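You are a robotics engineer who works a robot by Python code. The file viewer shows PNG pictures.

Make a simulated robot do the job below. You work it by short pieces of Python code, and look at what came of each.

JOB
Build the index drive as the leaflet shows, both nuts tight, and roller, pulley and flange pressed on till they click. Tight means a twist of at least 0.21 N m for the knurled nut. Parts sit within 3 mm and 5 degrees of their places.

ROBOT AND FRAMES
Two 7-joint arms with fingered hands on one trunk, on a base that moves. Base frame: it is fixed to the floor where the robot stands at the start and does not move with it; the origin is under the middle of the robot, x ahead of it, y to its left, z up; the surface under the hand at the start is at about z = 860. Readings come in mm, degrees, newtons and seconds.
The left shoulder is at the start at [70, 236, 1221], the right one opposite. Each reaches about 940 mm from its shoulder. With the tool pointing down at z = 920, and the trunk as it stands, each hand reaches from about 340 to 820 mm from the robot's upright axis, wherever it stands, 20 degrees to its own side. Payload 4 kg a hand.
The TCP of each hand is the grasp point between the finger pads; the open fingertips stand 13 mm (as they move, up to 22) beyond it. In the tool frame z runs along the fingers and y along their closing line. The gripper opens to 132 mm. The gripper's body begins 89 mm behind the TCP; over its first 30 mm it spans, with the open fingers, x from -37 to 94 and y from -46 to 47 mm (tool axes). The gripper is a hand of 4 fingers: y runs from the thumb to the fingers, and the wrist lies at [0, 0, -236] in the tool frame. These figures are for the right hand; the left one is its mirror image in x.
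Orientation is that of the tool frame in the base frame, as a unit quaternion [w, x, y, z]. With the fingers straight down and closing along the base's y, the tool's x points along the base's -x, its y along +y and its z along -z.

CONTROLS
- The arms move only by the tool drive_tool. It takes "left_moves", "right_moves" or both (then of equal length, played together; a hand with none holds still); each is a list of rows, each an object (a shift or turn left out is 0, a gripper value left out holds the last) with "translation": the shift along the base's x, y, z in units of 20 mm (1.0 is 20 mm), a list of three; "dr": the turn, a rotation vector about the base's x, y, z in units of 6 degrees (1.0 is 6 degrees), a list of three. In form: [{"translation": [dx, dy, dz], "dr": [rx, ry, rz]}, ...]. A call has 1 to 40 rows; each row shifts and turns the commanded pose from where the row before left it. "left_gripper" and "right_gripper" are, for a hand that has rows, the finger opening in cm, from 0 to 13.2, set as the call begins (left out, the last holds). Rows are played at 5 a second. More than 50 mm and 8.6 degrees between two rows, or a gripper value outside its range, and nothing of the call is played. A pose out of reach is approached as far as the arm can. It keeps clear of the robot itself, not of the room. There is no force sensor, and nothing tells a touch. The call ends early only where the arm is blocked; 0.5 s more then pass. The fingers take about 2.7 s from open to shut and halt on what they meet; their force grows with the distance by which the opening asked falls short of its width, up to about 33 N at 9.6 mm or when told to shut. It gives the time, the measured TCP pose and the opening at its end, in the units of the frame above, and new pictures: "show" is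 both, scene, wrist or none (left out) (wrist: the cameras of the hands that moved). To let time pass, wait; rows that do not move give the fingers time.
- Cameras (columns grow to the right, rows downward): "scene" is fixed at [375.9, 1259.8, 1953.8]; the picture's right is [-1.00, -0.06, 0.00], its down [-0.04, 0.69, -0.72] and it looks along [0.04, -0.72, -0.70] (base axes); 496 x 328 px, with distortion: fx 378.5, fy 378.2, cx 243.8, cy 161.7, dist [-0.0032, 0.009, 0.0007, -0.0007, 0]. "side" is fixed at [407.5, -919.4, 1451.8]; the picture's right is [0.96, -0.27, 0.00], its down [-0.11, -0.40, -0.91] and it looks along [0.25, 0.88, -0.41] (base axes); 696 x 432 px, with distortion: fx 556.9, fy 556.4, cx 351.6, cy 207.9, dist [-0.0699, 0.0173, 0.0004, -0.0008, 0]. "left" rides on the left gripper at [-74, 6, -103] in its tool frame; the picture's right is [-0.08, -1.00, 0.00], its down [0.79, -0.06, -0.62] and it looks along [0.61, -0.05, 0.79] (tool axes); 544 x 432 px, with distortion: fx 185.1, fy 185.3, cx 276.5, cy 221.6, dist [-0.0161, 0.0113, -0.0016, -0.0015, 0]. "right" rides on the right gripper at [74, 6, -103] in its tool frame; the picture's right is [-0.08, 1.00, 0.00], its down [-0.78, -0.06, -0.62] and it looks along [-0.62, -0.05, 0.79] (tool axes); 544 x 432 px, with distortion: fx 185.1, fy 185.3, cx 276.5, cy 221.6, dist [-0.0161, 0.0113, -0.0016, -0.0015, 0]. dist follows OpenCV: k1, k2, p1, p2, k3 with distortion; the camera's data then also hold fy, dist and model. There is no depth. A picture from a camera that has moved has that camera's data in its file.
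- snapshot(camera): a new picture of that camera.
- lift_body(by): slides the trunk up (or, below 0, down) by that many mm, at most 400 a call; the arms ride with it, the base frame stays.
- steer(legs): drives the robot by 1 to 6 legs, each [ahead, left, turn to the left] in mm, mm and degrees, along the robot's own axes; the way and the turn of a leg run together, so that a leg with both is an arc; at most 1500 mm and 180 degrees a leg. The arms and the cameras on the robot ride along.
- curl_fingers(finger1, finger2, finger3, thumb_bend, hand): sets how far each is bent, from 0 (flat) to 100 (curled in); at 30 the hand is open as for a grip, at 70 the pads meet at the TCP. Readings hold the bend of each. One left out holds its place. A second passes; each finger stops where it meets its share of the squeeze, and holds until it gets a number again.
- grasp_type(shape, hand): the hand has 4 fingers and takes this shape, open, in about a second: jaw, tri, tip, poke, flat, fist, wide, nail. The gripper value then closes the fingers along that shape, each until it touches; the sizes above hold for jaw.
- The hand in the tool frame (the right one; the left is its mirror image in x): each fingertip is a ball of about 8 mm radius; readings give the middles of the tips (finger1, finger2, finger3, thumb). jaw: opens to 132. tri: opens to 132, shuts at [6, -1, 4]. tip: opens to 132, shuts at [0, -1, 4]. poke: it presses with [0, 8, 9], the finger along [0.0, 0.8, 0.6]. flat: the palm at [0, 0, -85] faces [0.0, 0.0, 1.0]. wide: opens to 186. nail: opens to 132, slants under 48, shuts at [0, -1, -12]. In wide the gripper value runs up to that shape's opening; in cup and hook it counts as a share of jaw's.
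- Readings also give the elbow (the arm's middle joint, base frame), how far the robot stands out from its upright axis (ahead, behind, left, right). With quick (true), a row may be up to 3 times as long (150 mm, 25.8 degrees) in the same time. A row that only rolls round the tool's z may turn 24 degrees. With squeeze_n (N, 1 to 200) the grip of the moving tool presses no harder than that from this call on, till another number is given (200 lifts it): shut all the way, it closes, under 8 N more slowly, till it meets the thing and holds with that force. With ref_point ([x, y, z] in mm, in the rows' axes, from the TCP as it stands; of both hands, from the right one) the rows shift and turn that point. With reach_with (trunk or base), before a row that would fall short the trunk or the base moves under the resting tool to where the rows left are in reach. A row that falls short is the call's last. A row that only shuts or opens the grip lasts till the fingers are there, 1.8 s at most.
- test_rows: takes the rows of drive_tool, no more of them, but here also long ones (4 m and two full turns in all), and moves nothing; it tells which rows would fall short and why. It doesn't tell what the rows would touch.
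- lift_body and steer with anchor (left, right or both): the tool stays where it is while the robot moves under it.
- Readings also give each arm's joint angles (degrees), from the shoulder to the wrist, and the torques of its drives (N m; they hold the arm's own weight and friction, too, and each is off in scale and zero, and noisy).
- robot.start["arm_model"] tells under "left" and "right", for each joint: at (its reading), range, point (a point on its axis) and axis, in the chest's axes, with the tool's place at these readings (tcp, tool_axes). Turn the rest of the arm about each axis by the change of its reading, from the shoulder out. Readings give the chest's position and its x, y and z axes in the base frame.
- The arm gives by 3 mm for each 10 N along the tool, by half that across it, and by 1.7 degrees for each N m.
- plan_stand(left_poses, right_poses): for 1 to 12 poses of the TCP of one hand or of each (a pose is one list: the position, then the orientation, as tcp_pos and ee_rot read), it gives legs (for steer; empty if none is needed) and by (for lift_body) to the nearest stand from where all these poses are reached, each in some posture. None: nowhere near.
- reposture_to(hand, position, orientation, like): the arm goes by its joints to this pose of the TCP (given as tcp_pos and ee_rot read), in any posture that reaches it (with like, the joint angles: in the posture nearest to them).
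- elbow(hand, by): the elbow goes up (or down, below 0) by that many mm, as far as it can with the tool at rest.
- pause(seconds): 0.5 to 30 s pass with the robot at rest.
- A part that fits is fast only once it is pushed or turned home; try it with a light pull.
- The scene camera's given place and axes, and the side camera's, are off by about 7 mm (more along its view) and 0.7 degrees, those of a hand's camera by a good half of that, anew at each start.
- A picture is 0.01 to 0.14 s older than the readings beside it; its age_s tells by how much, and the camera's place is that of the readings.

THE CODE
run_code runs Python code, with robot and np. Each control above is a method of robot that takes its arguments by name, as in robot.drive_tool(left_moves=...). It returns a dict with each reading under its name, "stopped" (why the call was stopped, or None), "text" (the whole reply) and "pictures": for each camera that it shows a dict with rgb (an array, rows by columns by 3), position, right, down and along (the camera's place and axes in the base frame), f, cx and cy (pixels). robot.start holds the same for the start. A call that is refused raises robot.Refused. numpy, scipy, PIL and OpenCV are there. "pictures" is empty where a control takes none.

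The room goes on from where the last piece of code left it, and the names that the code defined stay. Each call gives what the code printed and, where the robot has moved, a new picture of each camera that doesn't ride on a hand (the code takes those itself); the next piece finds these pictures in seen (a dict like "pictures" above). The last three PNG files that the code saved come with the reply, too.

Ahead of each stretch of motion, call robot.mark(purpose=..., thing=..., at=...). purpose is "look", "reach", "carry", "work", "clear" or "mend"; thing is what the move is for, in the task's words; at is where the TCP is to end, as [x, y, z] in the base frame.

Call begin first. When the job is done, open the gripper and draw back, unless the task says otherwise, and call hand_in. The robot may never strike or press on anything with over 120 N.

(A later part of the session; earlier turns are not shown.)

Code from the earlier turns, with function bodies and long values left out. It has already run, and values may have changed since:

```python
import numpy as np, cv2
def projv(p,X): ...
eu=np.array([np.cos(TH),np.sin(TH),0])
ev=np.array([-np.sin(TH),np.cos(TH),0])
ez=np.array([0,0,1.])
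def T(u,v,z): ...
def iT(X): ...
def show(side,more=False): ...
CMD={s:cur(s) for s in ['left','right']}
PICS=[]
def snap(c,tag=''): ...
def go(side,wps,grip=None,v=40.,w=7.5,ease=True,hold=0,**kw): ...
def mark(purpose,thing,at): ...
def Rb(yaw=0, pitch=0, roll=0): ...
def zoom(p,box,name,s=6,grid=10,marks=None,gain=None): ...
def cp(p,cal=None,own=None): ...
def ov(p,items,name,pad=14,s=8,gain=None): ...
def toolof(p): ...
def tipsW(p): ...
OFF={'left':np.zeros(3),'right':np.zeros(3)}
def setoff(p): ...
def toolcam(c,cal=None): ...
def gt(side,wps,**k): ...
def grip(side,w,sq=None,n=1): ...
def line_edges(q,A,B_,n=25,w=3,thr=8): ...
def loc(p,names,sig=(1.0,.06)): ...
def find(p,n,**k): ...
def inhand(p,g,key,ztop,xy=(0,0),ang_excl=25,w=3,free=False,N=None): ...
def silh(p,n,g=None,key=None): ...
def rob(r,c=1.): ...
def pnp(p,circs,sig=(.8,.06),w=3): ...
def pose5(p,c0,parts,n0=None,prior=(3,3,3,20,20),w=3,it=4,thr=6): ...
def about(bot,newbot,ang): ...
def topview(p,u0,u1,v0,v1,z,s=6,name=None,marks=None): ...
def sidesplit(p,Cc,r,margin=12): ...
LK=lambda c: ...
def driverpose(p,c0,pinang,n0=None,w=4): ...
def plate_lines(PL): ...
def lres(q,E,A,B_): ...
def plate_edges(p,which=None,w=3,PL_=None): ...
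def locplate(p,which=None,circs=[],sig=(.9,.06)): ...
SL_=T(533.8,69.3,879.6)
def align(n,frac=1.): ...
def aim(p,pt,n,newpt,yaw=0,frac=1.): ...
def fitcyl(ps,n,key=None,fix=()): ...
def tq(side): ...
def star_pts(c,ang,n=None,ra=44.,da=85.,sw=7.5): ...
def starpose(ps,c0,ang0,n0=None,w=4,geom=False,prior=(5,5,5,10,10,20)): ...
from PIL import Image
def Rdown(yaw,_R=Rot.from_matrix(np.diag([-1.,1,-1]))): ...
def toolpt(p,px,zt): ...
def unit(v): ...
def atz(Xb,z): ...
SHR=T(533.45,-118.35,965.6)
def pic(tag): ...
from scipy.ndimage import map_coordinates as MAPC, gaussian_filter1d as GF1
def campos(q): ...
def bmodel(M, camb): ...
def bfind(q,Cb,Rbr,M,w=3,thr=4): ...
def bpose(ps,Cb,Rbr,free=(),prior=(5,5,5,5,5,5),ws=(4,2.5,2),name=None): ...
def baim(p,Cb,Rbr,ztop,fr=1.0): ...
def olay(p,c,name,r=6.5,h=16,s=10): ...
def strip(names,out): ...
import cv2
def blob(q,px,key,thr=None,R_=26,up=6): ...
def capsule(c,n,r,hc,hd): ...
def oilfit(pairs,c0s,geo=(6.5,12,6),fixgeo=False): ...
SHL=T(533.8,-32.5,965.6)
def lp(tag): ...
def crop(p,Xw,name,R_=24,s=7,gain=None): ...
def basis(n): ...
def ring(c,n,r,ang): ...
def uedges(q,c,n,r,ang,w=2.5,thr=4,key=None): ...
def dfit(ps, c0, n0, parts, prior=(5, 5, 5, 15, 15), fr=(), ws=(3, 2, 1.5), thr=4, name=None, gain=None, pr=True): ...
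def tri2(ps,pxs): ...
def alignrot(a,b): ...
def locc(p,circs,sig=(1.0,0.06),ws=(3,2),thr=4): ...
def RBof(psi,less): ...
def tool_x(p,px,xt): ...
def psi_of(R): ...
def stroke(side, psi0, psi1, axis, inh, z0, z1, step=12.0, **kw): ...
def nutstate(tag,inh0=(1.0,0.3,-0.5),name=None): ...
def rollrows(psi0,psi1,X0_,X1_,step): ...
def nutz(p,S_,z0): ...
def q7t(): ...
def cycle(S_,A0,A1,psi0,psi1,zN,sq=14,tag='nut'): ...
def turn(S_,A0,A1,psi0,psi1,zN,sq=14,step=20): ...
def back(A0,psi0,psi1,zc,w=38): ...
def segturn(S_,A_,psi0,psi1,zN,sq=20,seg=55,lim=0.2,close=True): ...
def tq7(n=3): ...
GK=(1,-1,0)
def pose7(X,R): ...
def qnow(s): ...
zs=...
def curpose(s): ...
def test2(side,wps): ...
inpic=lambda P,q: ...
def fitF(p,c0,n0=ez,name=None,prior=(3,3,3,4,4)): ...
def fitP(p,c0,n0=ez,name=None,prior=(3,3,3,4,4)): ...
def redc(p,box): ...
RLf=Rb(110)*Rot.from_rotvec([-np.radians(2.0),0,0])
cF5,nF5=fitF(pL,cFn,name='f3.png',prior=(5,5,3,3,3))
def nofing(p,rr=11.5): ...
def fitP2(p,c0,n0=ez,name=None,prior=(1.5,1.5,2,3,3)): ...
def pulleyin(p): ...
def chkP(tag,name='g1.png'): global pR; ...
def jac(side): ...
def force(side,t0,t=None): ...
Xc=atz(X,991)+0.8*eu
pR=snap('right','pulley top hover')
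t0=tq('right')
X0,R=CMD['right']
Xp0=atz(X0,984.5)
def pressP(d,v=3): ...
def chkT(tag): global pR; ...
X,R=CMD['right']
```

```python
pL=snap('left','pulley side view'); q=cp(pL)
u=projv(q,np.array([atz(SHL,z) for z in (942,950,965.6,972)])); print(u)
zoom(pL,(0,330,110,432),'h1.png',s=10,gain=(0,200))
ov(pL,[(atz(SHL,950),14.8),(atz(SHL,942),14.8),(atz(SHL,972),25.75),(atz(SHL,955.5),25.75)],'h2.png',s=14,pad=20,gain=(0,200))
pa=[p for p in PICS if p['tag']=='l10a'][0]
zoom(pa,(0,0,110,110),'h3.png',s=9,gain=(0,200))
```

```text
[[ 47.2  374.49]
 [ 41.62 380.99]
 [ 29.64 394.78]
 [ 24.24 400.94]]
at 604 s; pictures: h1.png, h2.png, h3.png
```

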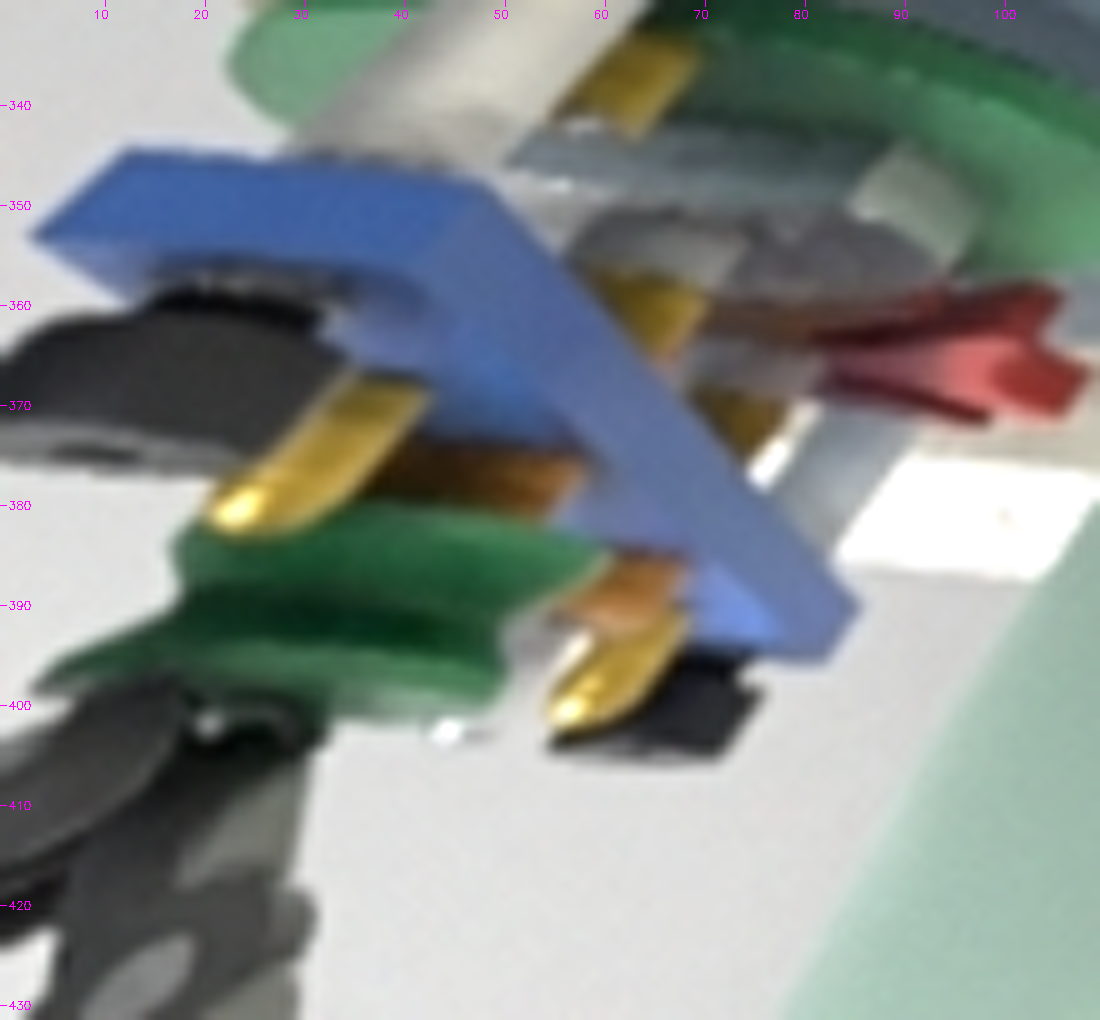

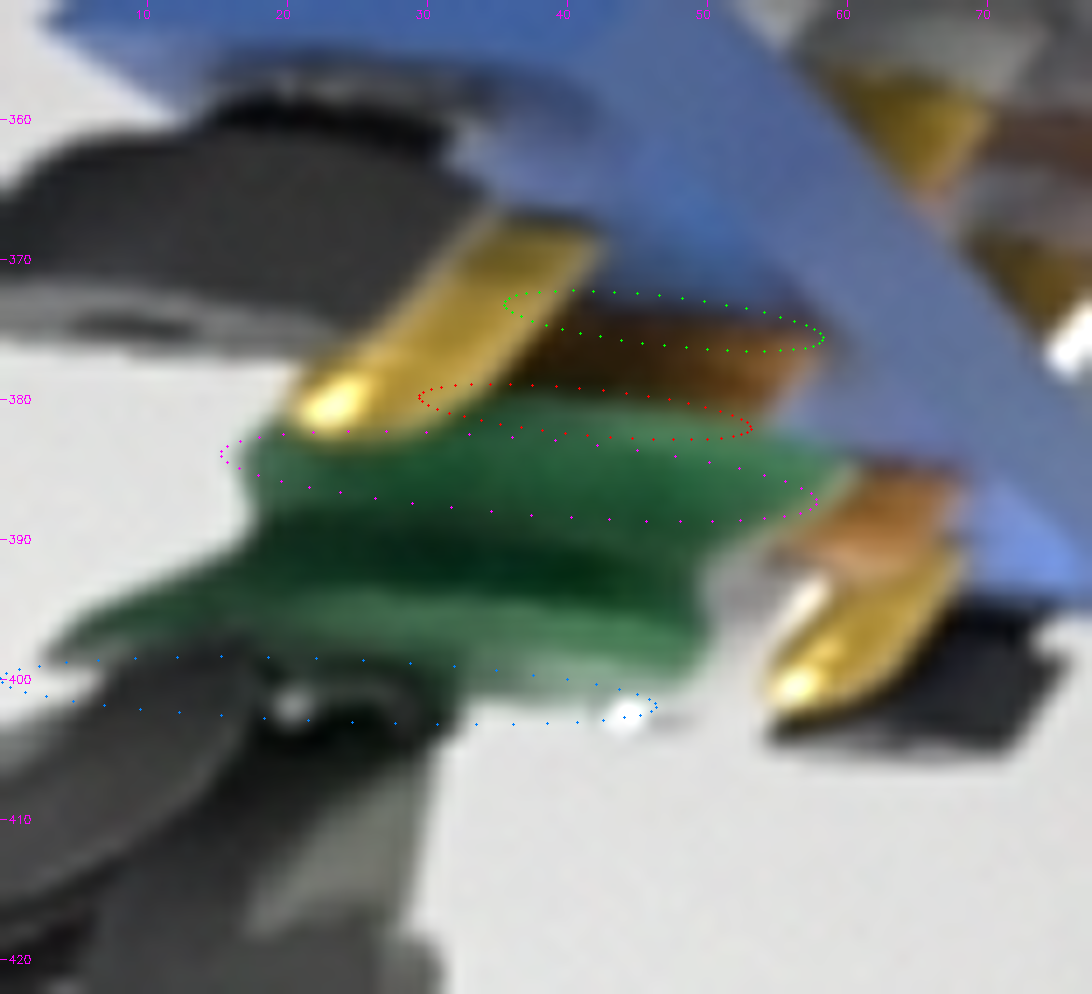

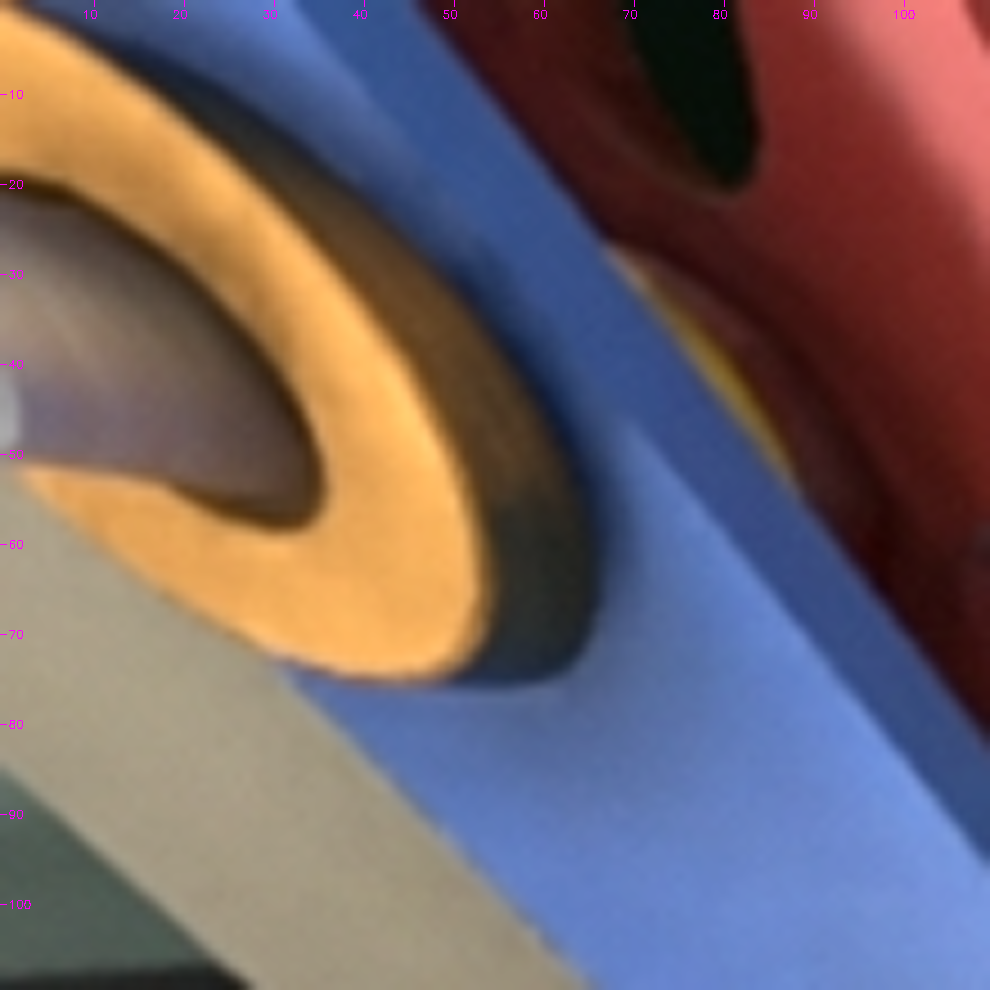

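```python
OK_=(-1,0,1)
def pin(p):
    o=OFF[p['cam']].copy()
    import io,contextlib
    with contextlib.redirect_stdout(io.StringIO()):
        p['own']=np.zeros(6)
        locplate(p,circs=[(atz(SHR,950),14.8,np.arange(0,360,6.),OK_)])
    OFF[p['cam']]=o
tags=['pulley on 6','pulley on 16','pulley press1','pulley press2','pulley pull1','pulley pull2','pulley top hover','pulley top17','pulley top24']
import io,contextlib
for tg in tags:
    p=[p for p in PICS if p['tag']==tg][0]; o=OFF['right'].copy()
    with contextlib.redirect_stdout(io.StringIO()):
        locc(p,[(atz(SHR,950),ez,14.8,'all',OK_),(atz(SHR,965.6),ez,4.3,'all',None),(atz(SL_,959),ez,15,'far',(1,1,1))] if 'top' not in tg else [(atz(SHR,950),ez,14.8,'all',OK_),(atz(SHR,965.6),ez,4.3,'all',None),(atz(SL_,959),ez,15,'far',(1,1,1))],sig=(1.5,0.04))
    OFF['right']=o
    m=nofing(p); z0=976 if tg in('pulley on 6','pulley pull2') else 971
    c,n,_=dfit([p],atz(SHL,z0),ez,[[16.5,25.75,'near',GK,m]],prior=(.3,.02,6,.02,.02),ws=(3,2),pr=False)
    print(tg,'tcp',iT(toolof(p)[0]),'top',iT(c))
```

```text
pulley on 6 tcp [533.6  -33.13 972.08] top [534.51 -32.5  971.36]
pulley on 16 tcp [533.12 -33.32 967.04] top [534.12 -32.5  967.06]
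pulley press1 tcp [533.36 -33.18 966.72] top [534.05 -32.5  967.61]
pulley press2 tcp [533.18 -32.94 966.31] top [533.96 -32.5  968.04]
pulley pull1 tcp [533.22 -32.98 967.83] top [533.88 -32.5  968.09]
pulley pull2 tcp [532.98 -32.57 972.42] top [533.66 -32.5  973.62]
pulley top hover tcp [534.42 -32.89 990.3 ] top [534.13 -32.5  968.27]
pulley top17 tcp [531.28 -32.38 981.82] top [534.03 -32.5  966.45]
pulley top24 tcp [531.99 -32.72 980.55] top [534.3  -32.5  965.48]
at 604 s; pictures: none, as the robot has not moved
```

```python
X,R=CMD['right']
go('right',[(X-6.5*ez-0.5*ev,R)],v=3)
show('right',1); print(force('right',t0))
pL2=snap('left','pulley side view 62'); pR2=snap('right','pulley top30')
print(iT(toolof(pR2)[0]))
go('right',[(Xc,Rb(90))],v=12)
pR=snap('right','pulley top hover2'); locplate(pR); show('right',1)
pL3=snap('left','pulley side view free')
ph=[p for p in PICS if p['tag']=='pulley top hover'][0]
A=np.hstack([zoom(p,(235,150,310,230),None,s=9,gain=(0,130)) for p in (ph,pR)]); Image.fromarray(A).save('i1.png')
A=np.hstack([zoom(p,(0,365,65,415),None,s=8,gain=(0,230)) for p in (pL,pL2,pL3)]); Image.fromarray(A).save('i2.png')
```

```text
STOPPED: stopped in row 4 (right hand): the arm was blocked; the commanded pose is now the measured one
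time: 605.4
left_tcp_pos: [550.2, 684.4, 909.4]
left_ee_rot: [0.017, 0.912, -0.411, -0.009]
left_grip_width: 73.0
left_shape: jaw
left_bend: [48.0, 48.0, 48.0, 48.0]
left_fingertips: [[-22.8, 44.9, 5.1], [-0.4, 43.4, 5.8], [23.1, 45.7, 4.9], [-0.2, -46.7, 3.1]]
left_joint angles: [107.7, 43.0, -135.6, 51.7, -72.9, 31.2, -62.5]
left_joint torques: [20.57, -2.91, 5.45, -4.04, -0.23, -0.05, 0.09]
left_elbow: [321.2, 517.1, 1281.0]
right_tcp_pos: [508.5, 167.0, 982.6]
right_ee_rot: [-0.002, 0.825, -0.565, -0.003]
right_grip_width: 4.7
right_shape: jaw
right_bend: [71.0, 70.0, 72.0, 71.0]
right_fingertips: [[23.9, 5.8, 2.7], [0.3, 7.3, 2.8], [-23.3, 5.3, 3.8], [-0.4, -5.2, 1.8]]
right_joint angles: [121.3, 1.8, -105.4, 113.9, -63.5, 22.4, 23.9]
right_joint torques: [13.49, 2.22, 4.7, -3.21, -0.21, -0.43, 0.08]
right_elbow: [608.2, -93.1, 1394.2]
right joints allow a turn about the tool's z of: [150.0, -210.0]
trunk travel left (down, up): [-701.0, 239.0]
robot x, y, heading: [184.2, -31.6, 21.9]
stands out: [683.0, 288.0, 625.0, 298.0]
chest position: [187.5, -26.6, 1219.9]
chest axes: [[0.9288, 0.3706, -0.0046], [-0.3706, 0.9288, -0.002], [0.0035, 0.0036, 1.0]]
stopped in row 4 (right hand): the arm was blocked; the commanded pose is now the measured one
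Traceback (most recent call last):
  File "code254", line 2, in <module>
    go('right',[(X-6.5*ez-0.5*ev,R)],v=3)
    ~~^^^^^^^^^^^^^^^^^^^^^^^^^^^^^^^^^^^
  File "code9", line 49, in go
    return play({side:p},{side:grip},**kw)
  File "code9", line 45, in play
    raise RuntimeError('stopped')
RuntimeError: stopped
at 605 s; pictures: scene, side
```

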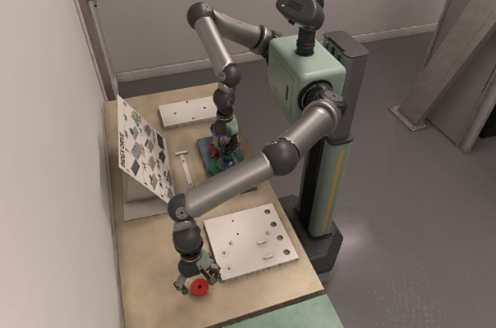

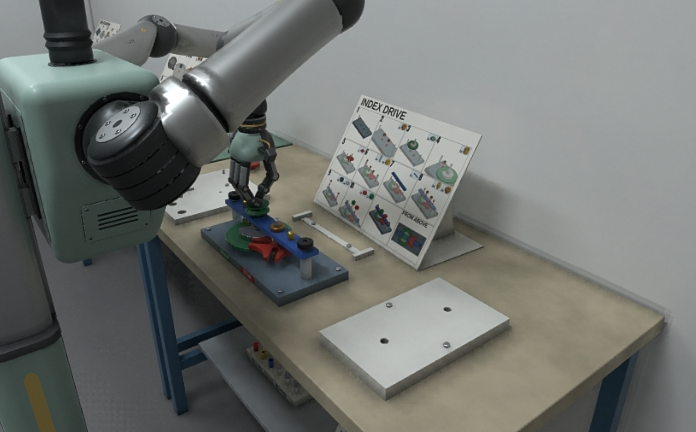

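```python
print(iT(CMD['right'][0]))
go('right',[(Xc,Rb(90))],v=8)
pR=snap('right','pulley top hover2'); locplate(pR); show('right',1)
pL3=snap('left','pulley side view free')
ph=[p for p in PICS if p['tag']=='pulley top hover'][0]
A=np.hstack([zoom(p,(235,150,310,230),None,s=9,gain=(0,130)) for p in (ph,pR)]); Image.fromarray(A).save('i1.png')
A=np.hstack([zoom(p,(0,365,65,415),None,s=10,gain=(0,230)) for p in (pL,pL3)]); Image.fromarray(A).save('i2.png')
```

```text
[534.38 -30.05 982.6 ]
own [ 0.71 -0.42  0.78] [ 0.01 -0.   -0.02] {'front': (25, np.float64(0.05)), 'back': (30, np.float64(-0.08)), 'left': (4, np.float64(-0.03))}
true [535.39 -34.64 989.12] off [ 0.17 -1.38 -1.88] rot [ 0.19  0.05 -0.25]
right uvz [534.98 -33.73 989.6 ] rot [89.69  0.03  0.16] w 6.4 q [121.9, 2.1, -105.1, 114.0, -64.1, 23.2, 23.6] t 606.5
  tips [[22.9, 11.1, 4.8], [-0.4, 10.7, 4.6], [-23.2, 11.1, 4.4], [0.7, -11.4, 2.2]] bend [68.0, 68.0, 69.0, 68.0] tq [16.13, 2.95, 5.9, -3.81, -0.14, -0.02, 0.05]
at 606 s; pictures: scene, side, i1.png, i2.png
```

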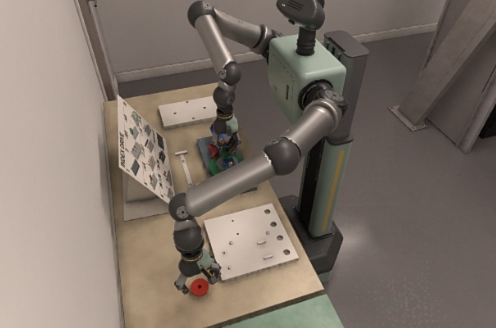

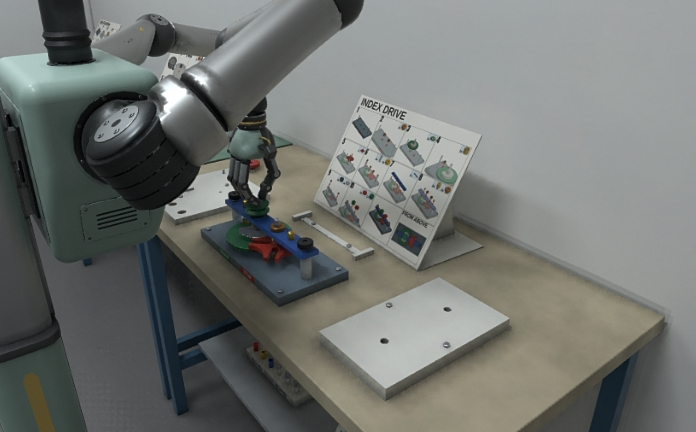

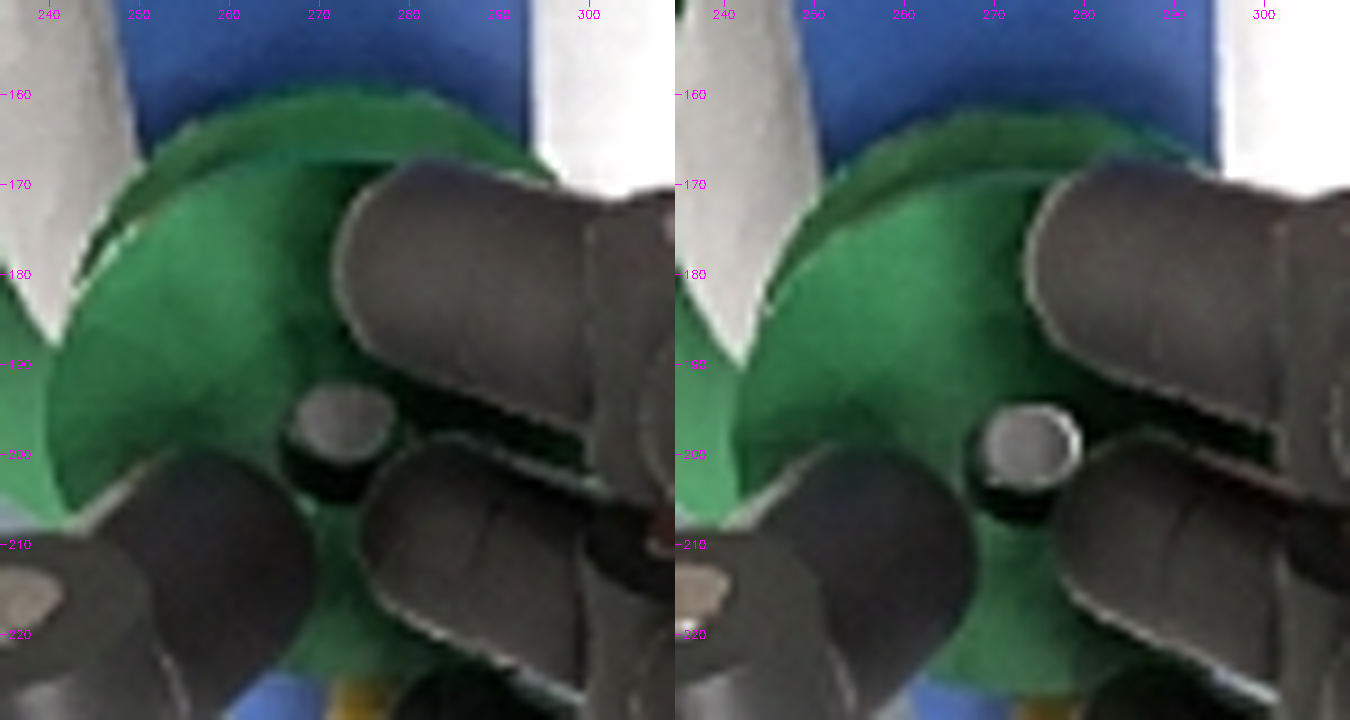

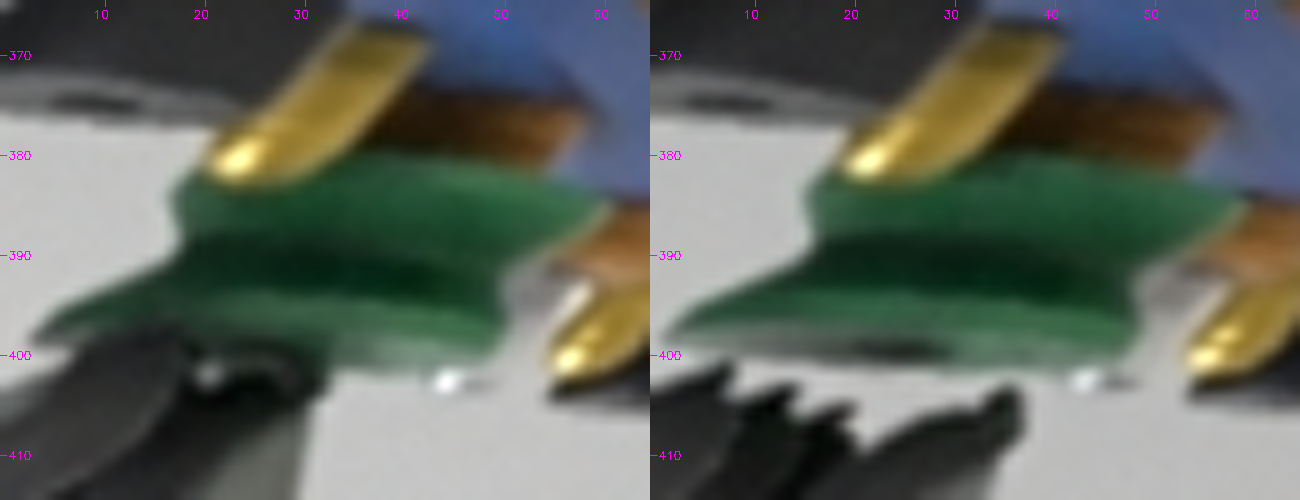

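```python
ims=[]
for i in (66,67,68,69,70,71,76,77,78):
    p=PICS[i]; q=cp(p); u=projv(q,np.array([T(533.8,29.2,908)]))[0]
    a=zoom(p,(u[0]-28,u[1]-28,u[0]+28,u[1]+28),None,s=8,gain=(0,220)); a=cv2.resize(a,(448,448)); cv2.putText(a,p['tag'],(120,435),0,.7,(255,255,0),2); ims.append(a)
    print(i,p['tag'],p['cam'],iT(toolof(p)[0]),p['tips'][[1,3]].tolist())
Image.fromarray(np.vstack([np.hstack(ims[k:k+3]) for k in (0,3,6)])).save('i1.png')
```

```text
66 roller z916.5 left [534.09  27.31 916.46] [[-0.1, 12.3, 3.2], [0.7, -14.3, 2.7]]
67 roller z914 left [534.45  27.73 914.66] [[-0.1, 12.3, 3.2], [0.7, -14.3, 2.7]]
68 roller z911.5 left [534.84  27.23 912.99] [[-0.1, 12.3, 3.2], [0.7, -14.3, 2.7]]
69 roller pull left [534.73  28.   917.86] [[-0.1, 12.3, 3.2], [0.7, -14.3, 2.7]]
70 roller dropped left [534.83  29.01 917.29] [[0.6, 18.7, 4.3], [0.4, -22.9, 3.5]]
71 roller regrip left [534.86  28.09 919.22] [[-0.3, 12.7, 3.2], [-0.6, -4.0, 0.8]]
76 roller pressed left [534.77  27.11 922.56] [[0.6, 20.0, 4.4], [-0.5, -23.1, 3.1]]
77 roller grip3 left [530.45  27.31 913.08] [[-0.4, 12.8, 2.4], [0.2, -15.6, 3.3]]
78 roller pull2 left [533.37  28.12 916.45] [[0.2, 11.5, 1.9], [0.2, -15.6, 3.3]]
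at 606 s; pictures: i1.png
```

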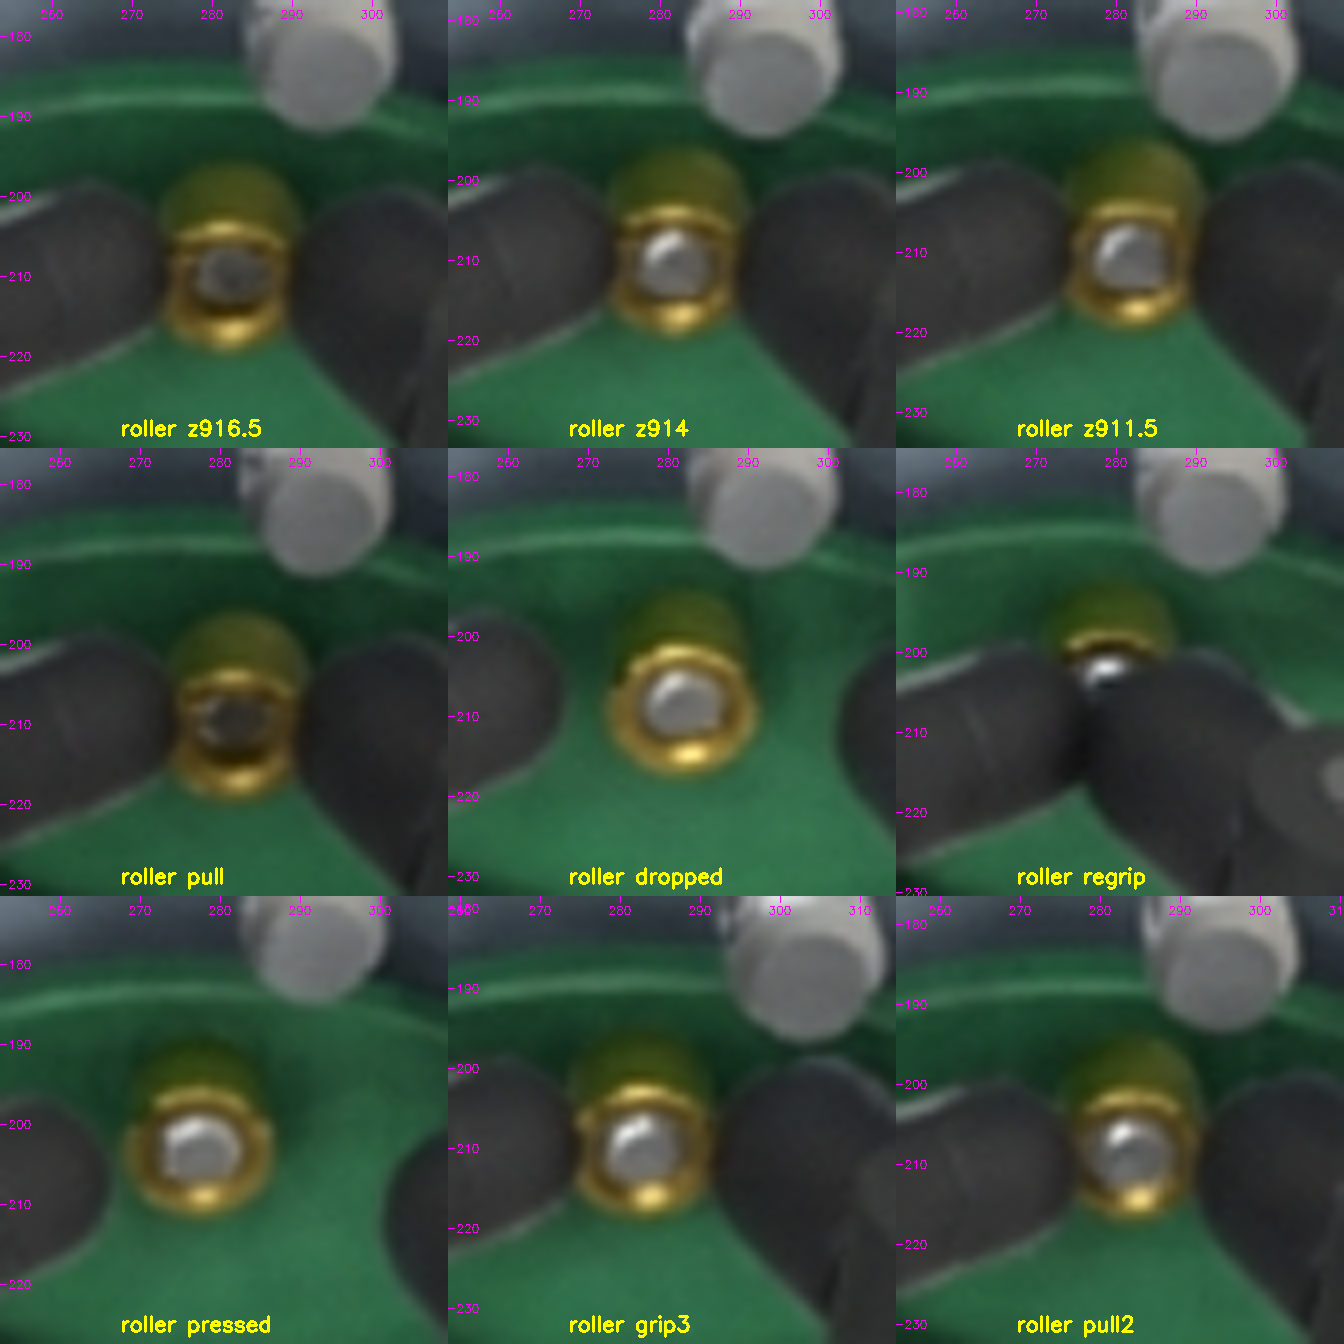

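```python
XL=atz(cF5,876.9)+RLf.apply([0,0.9,0])
mark('reach','flange',XL)
o=OFF['left'].copy(); o[2]=-1.2
go('left',[(XL-o,RLf)],grip=66,v=12)
pL=snap('left','flange at2'); setoff(pL); show('left',1)
cF6,nF6=fitF(pL,cF5,prior=(3,3,3,.5,.5))
X,R=toolof(pL); print('top in tool',R.inv().apply(cF6-X),'tip z below top',cF6[2]-(X+R.apply(pL['tips']))[:,2])
u=projv(cp(pL),np.array([atz(SHL,955)]))[0]; print(u)
zoom(pL,(max(u[0]-45,0),u[1]-35,max(u[0]-45,0)+95,min(u[1]+30,432)),'j1.png',s=13,gain=(0,200))
zoom(pL,(190,150,380,270),'j2.png',s=6,gain=(0,200))
```

```text
true [760.06 436.07 876.79] off [ 1.28 -1.59 -1.35] rot [0.03 0.08 0.32]
left uvz [759.44 436.81 877.9 ] rot [110.1    1.64  -1.4 ] w 64.7 q [103.9, 43.8, -134.2, 52.2, -69.5, 29.4, -60.9] t 607.9
  tips [[-23.3, 40.7, 5.5], [0.3, 41.1, 5.5], [23.0, 40.1, 4.8], [-0.3, -42.4, 3.2]] bend [50.0, 50.0, 50.0, 50.0] tq [20.71, -2.47, 5.5, -3.4, -0.11, -0.12, 0.13]
disc [760.91 437.4  878.23] n [-0.  0.  1.] tilt 0.2 [32, 22, 60] med 0.05 sd [0.08 0.14 0.22 0.29 0.29] [(0, 27.5), (8.0, 27.5), (0, 6.25)]
top in tool [-0.95 -1.2  -1.49] tip z below top [5.45 5.46 4.82 6.17]
[  7.15 418.56]
at 608 s; pictures: scene, side, j1.png, j2.png
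```

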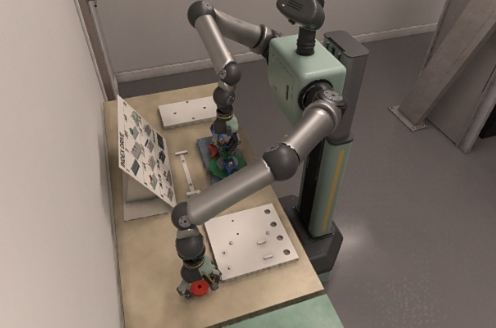

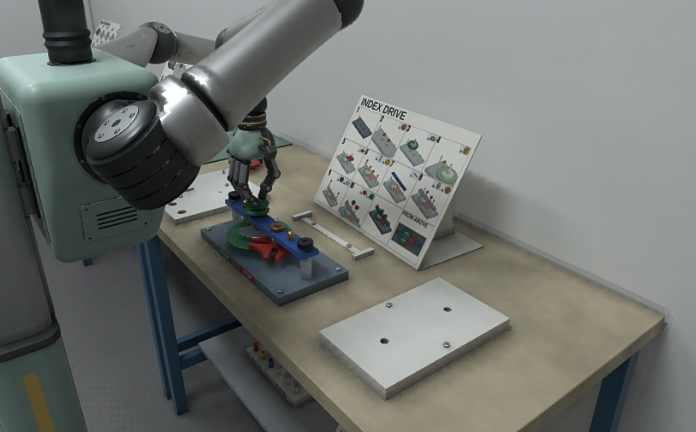

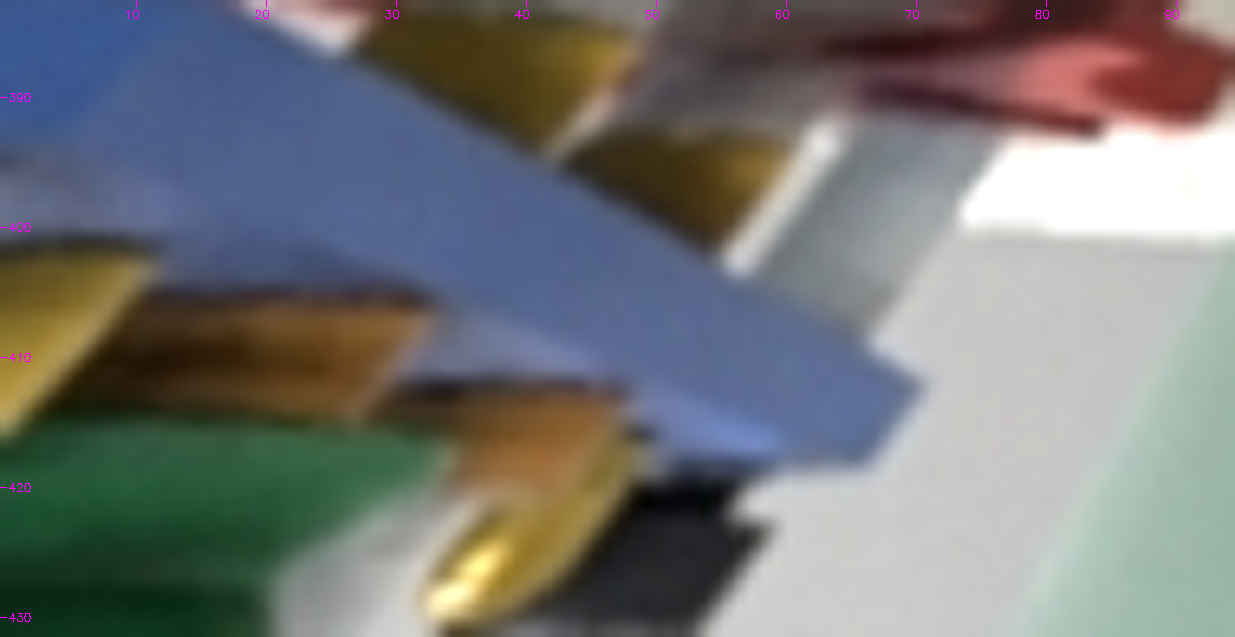

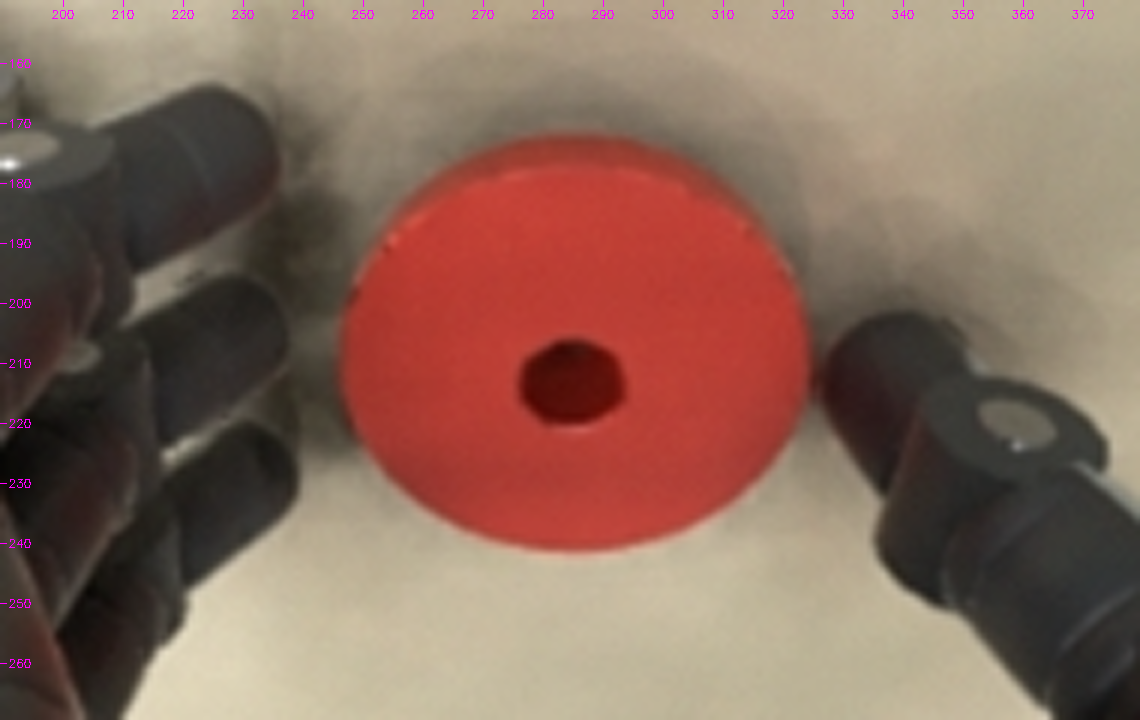

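```python
def prof(p,C,r,azs,zs):
    q=cp(p); d=campos(q)-C; a0=np.arctan2(d[1],d[0]); out=[]
    for a in azs:
        a=a0+np.radians(a); P=np.array([[C[0]+r*np.cos(a),C[1]+r*np.sin(a),z] for z in zs]); u=projv(q,P)
        out.append(np.stack([MAPC(p['rgb'][...,k].astype(float),[u[:,1],u[:,0]],order=3,mode='nearest') for k in range(3)],1))
    return np.array(out)
import matplotlib; matplotlib.use('Agg'); import matplotlib.pyplot as plt
zs=np.arange(934,975,.25)
fig,ax=plt.subplots(3,2,figsize=(15,11))
for j,p in enumerate((pL,pL3)):
    for i,(C,r,az,nm) in enumerate([(SHL,14.8,[5,15,25,35],'driver bushing'),(SHL,25.75,[5,12,20,28],'pulley'),(SHR,14.8,[20,30,40],'star bushing')]):
        best=None
        for sg in (1,-1):
            a=prof(p,C,r,sg*np.array(az),zs).mean(0)
            q=cp(p); d=campos(q)-C; a0=np.arctan2(d[1],d[0])+np.radians(sg*az[-1]); x=projv(q,np.array([[C[0]+r*np.cos(a0),C[1]+r*np.sin(a0),950]]))[0,0]
            if best is None or x>best[0]: best=(x,a)
        for k,cn in enumerate('rgb'): ax[i,j].plot(zs,best[1][:,k],cn)
        ax[i,j].set_title(nm); ax[i,j].set_xticks(np.arange(934,975,2)); ax[i,j].grid()
plt.tight_layout(); plt.savefig('j3.png',dpi=90)
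```

```text
Traceback (most recent call last):
  File "code258", line 7, in <module>
    import matplotlib; matplotlib.use('Agg'); import matplotlib.pyplot as plt
    ^^^^^^^^^^^^^^^^^
ModuleNotFoundError: No module named 'matplotlib'
at 608 s; pictures: none, as the robot has not moved
```

```python
zs=np.arange(936,974,1.)
for p in (pL,pL3):
    cols=[]
    for (C,r,az,nm) in [(SHL,14.8,[5,15,25,35],'driver bushing'),(SHL,25.75,[5,12,20,28],'pulley'),(SHR,14.8,[20,30,40],'star bushing')]:
        best=None
        for sg in (1,-1):
            a=prof(p,C,r,sg*np.array(az),zs).mean(0)
            q=cp(p); d=campos(q)-C; a0=np.arctan2(d[1],d[0])+np.radians(sg*az[-1]); x=projv(q,np.array([[C[0]+r*np.cos(a0),C[1]+r*np.sin(a0),950]]))[0,0]
            if best is None or x>best[0]: best=(x,a)
        cols.append(best[1])
    print(p['tag'])
    for i,z in enumerate(zs): print(z,' | '.join('%3d %3d %3d'%tuple(c[i]) for c in cols))
ov(pL,[(atz(SHL,950),14.8),(atz(SHL,942),14.8),(atz(SHL,951),25.75),(atz(SHR,950),14.8),(atz(SHR,942),14.8)],'j3.png',s=20,pad=8,gain=(0,200))
```

```text
flange at2
936.0  64  79 111 |  63  77 109 |  68  81 111
937.0  65  80 112 |  64  79 110 |  68  81 112
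938.0  65  80 113 |  65  80 112 |  70  82 112
939.0  65  79 112 |  65  79 113 |  70  82 113
940.0  64  77 108 |  65  79 112 |  72  84 116
941.0  57  68  95 |  64  77 110 |  80  91 123
942.0  54  60  82 |  60  71  99 |  89  97 127
943.0  51  49  61 |  56  61  82 |  82  83 104
944.0  59  46  40 |  51  47  54 |  64  55  58
945.0  80  58  36 |  66  49  39 |  75  56  41
946.0  80  56  29 |  88  64  38 |  89  63  36
947.0  66  45  19 |  85  59  29 |  93  65  33
948.0  53  34  11 |  70  47  19 |  93  64  31
949.0  54  35  13 |  60  39  14 |  99  69  34
950.0  62  44  21 |  63  42  17 | 106  77  41
951.0  55  42  21 |  70  50  25 | 108  80  47
952.0  36  38  19 |  57  45  23 | 111  88  61
953.0  38  57  38 |  38  43  23 | 118 102  82
954.0  41  70  49 |  42  66  45 | 124 116 101
955.0  36  70  48 |  39  71  49 | 131 127 114
956.0  33  70  47 |  36  71  48 | 135 131 119
957.0  30  69  44 |  33  70  46 | 135 131 119
958.0  27  65  40 |  29  67  43 | 139 134 123
959.0  22  58  35 |  25  62  38 | 146 142 132
960.0  20  52  32 |  21  55  33 | 149 147 139
961.0  18  45  28 |  19  48  29 | 149 148 142
962.0  17  40  25 |  19  44  28 | 148 147 145
963.0  14  36  21 |  20  41  27 | 146 147 145
964.0   7  30  15 |  10  32  18 | 145 146 144
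965.0   8  35  18 |   7  32  17 | 137 139 137
966.0   9  38  20 |  10  38  20 | 131 133 131
967.0   9  37  20 |  10  39  21 | 125 127 126
968.0   9  37  19 |   9  38  20 | 118 121 119
969.0   9  37  19 |  10  38  20 | 108 112 109
970.0   9  37  19 |   9  38  20 |  94 100  95
971.0   8  36  18 |   9  37  19 |  81  91  83
972.0   9  37  19 |   9  37  19 |  66  80  69
973.0   9  37  19 |   9  37  19 |  51  68  54
pulley side view free
936.0  65  80 115 |  65  79 114 |  74  88 120
937.0  64  79 114 |  66  81 115 |  75  89 121
938.0  62  77 110 |  66  81 115 |  75  90 123
939.0  59  71 102 |  66  81 115 |  76  90 124
940.0  52  63  90 |  65  78 111 |  76  89 125
941.0  49  57  80 |  62  74 105 |  76  86 121
942.0  49  52  68 |  58  68  95 |  77  81 110
943.0  50  45  49 |  54  60  80 |  77  73  88
944.0  51  39  30 |  51  50  61 |  80  65  63
945.0  56  38  21 |  54  45  43 |  90  66  47
946.0  60  41  20 |  62  47  33 | 101  72  42
947.0  59  40  18 |  67  48  28 | 106  74  39
948.0  55  35  13 |  71  50  28 | 107  74  36
949.0  54  38  15 |  66  46  24 | 114  79  39
950.0  53  45  22 |  61  43  21 | 124  88  47
951.0  49  55  32 |  61  47  25 | 130  94  55
952.0  47  69  46 |  57  56  33 | 134 102  67
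953.0  42  75  52 |  53  69  45 | 128 102  72
954.0  36  76  51 |  46  76  52 | 121 101  72
955.0  32  73  47 |  39  77  52 | 124 109  81
956.0  30  72  45 |  34  75  49 | 132 119  91
957.0  26  67  42 |  30  72  46 | 137 124  96
958.0  24  63  38 |  27  68  42 | 138 126  96
959.0  23  58  36 |  24  63  37 | 142 130  97
960.0  20  50  31 |  23  59  36 | 150 138 103
961.0  17  42  25 |  22  53  33 | 153 142 105
962.0  13  36  21 |  20  45  28 | 157 146 111
963.0   7  31  17 |  17  40  24 | 178 168 138
964.0   6  33  18 |  10  35  19 | 179 172 151
965.0   5  36  19 |   7  35  18 | 170 168 156
966.0  17  51  31 |   7  37  19 | 168 168 162
967.0  42  80  55 |  15  49  28 | 165 165 163
968.0  49  88  62 |  40  78  53 | 162 162 161
969.0  53  90  64 |  50  90  63 | 168 168 167
970.0  67  98  77 |  55  92  66 | 169 169 169
971.0  66  90  73 |  70 101  79 | 168 168 168
972.0  56  75  62 |  70  95  78 | 168 169 168
973.0  75  88  78 |  64  84  70 | 169 169 169
at 608 s; pictures: j3.png
```

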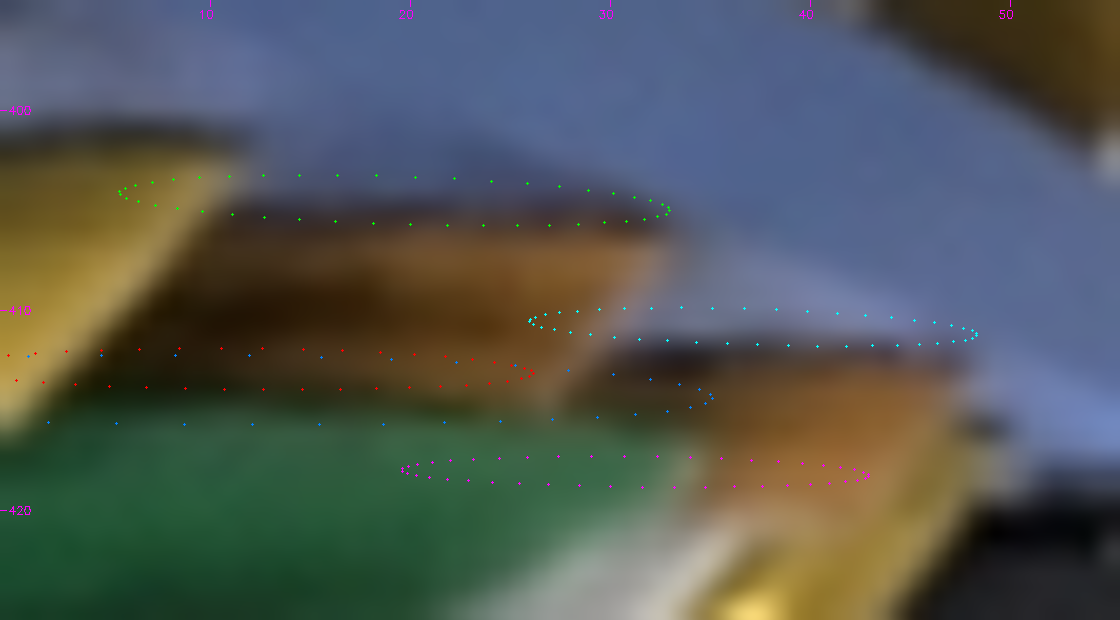

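```python
mark('work','check the pulley with a light pull',atz(SHL,968))
grip('right',62)
Xg=atz(SHL,967.4)+Rb(90).apply([0,0.7,0])
o=T(-0.4,-0.6,-0.6)
go('right',[(Xg-o,Rb(90))],v=9)
pR=snap('right','pulley regrip open'); locplate(pR); t0=tq('right'); show('right',1)
m=nofing(pR)
c,n,pp=dfit([pR],atz(SHL,970.5),ez,[[0,25.75,'far',GK,m],[16.5,25.75,'near',GK,m],[0,6.15,'far',None]],prior=(1,1,2,.5,.5),ws=(3,2,1.5))
X,R=toolof(pR); print('top in tool',R.inv().apply(c-X))
zoom(pR,(205,150,335,265),'g1.png',s=8,gain=(0,170))
```

```text
own [ 0.72 -0.39  0.39] [ 0.01 -0.01 -0.03] {'front': (22, np.float64(0.04)), 'back': (29, np.float64(-0.03)), 'left': (17, np.float64(0.01))}
true [533.26 -33.45 965.35] off [-0.24 -1.55 -2.65] rot [ 0.04 -0.   -0.26]
right uvz [534.43 -32.65 964.1 ] rot [89.7  0.  -0. ] w 61.3 q [119.3, 0.9, -106.8, 114.1, -63.2, 20.1, 24.2] t 610.3
  tips [[22.9, 38.1, 5.5], [-0.6, 37.8, 4.2], [-22.7, 38.3, 4.7], [-0.1, -40.5, 4.0]] bend [52.0, 52.0, 52.0, 51.0] tq [16.34, 2.95, 6.51, -3.33, -0.07, -0.05, 0.08]
disc [534.37 -33.58 971.05] n [-0. -0.  1.] tilt 0.2 [29, 21, 32] med 0.05 sd [0.06 0.15 0.2  0.34 0.33] [(0, 25.75), (16.5, 25.75), (0, 6.15)]
top in tool [ 0.12 -1.11 -5.71]
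at 610 s; pictures: scene, side, g1.png
```

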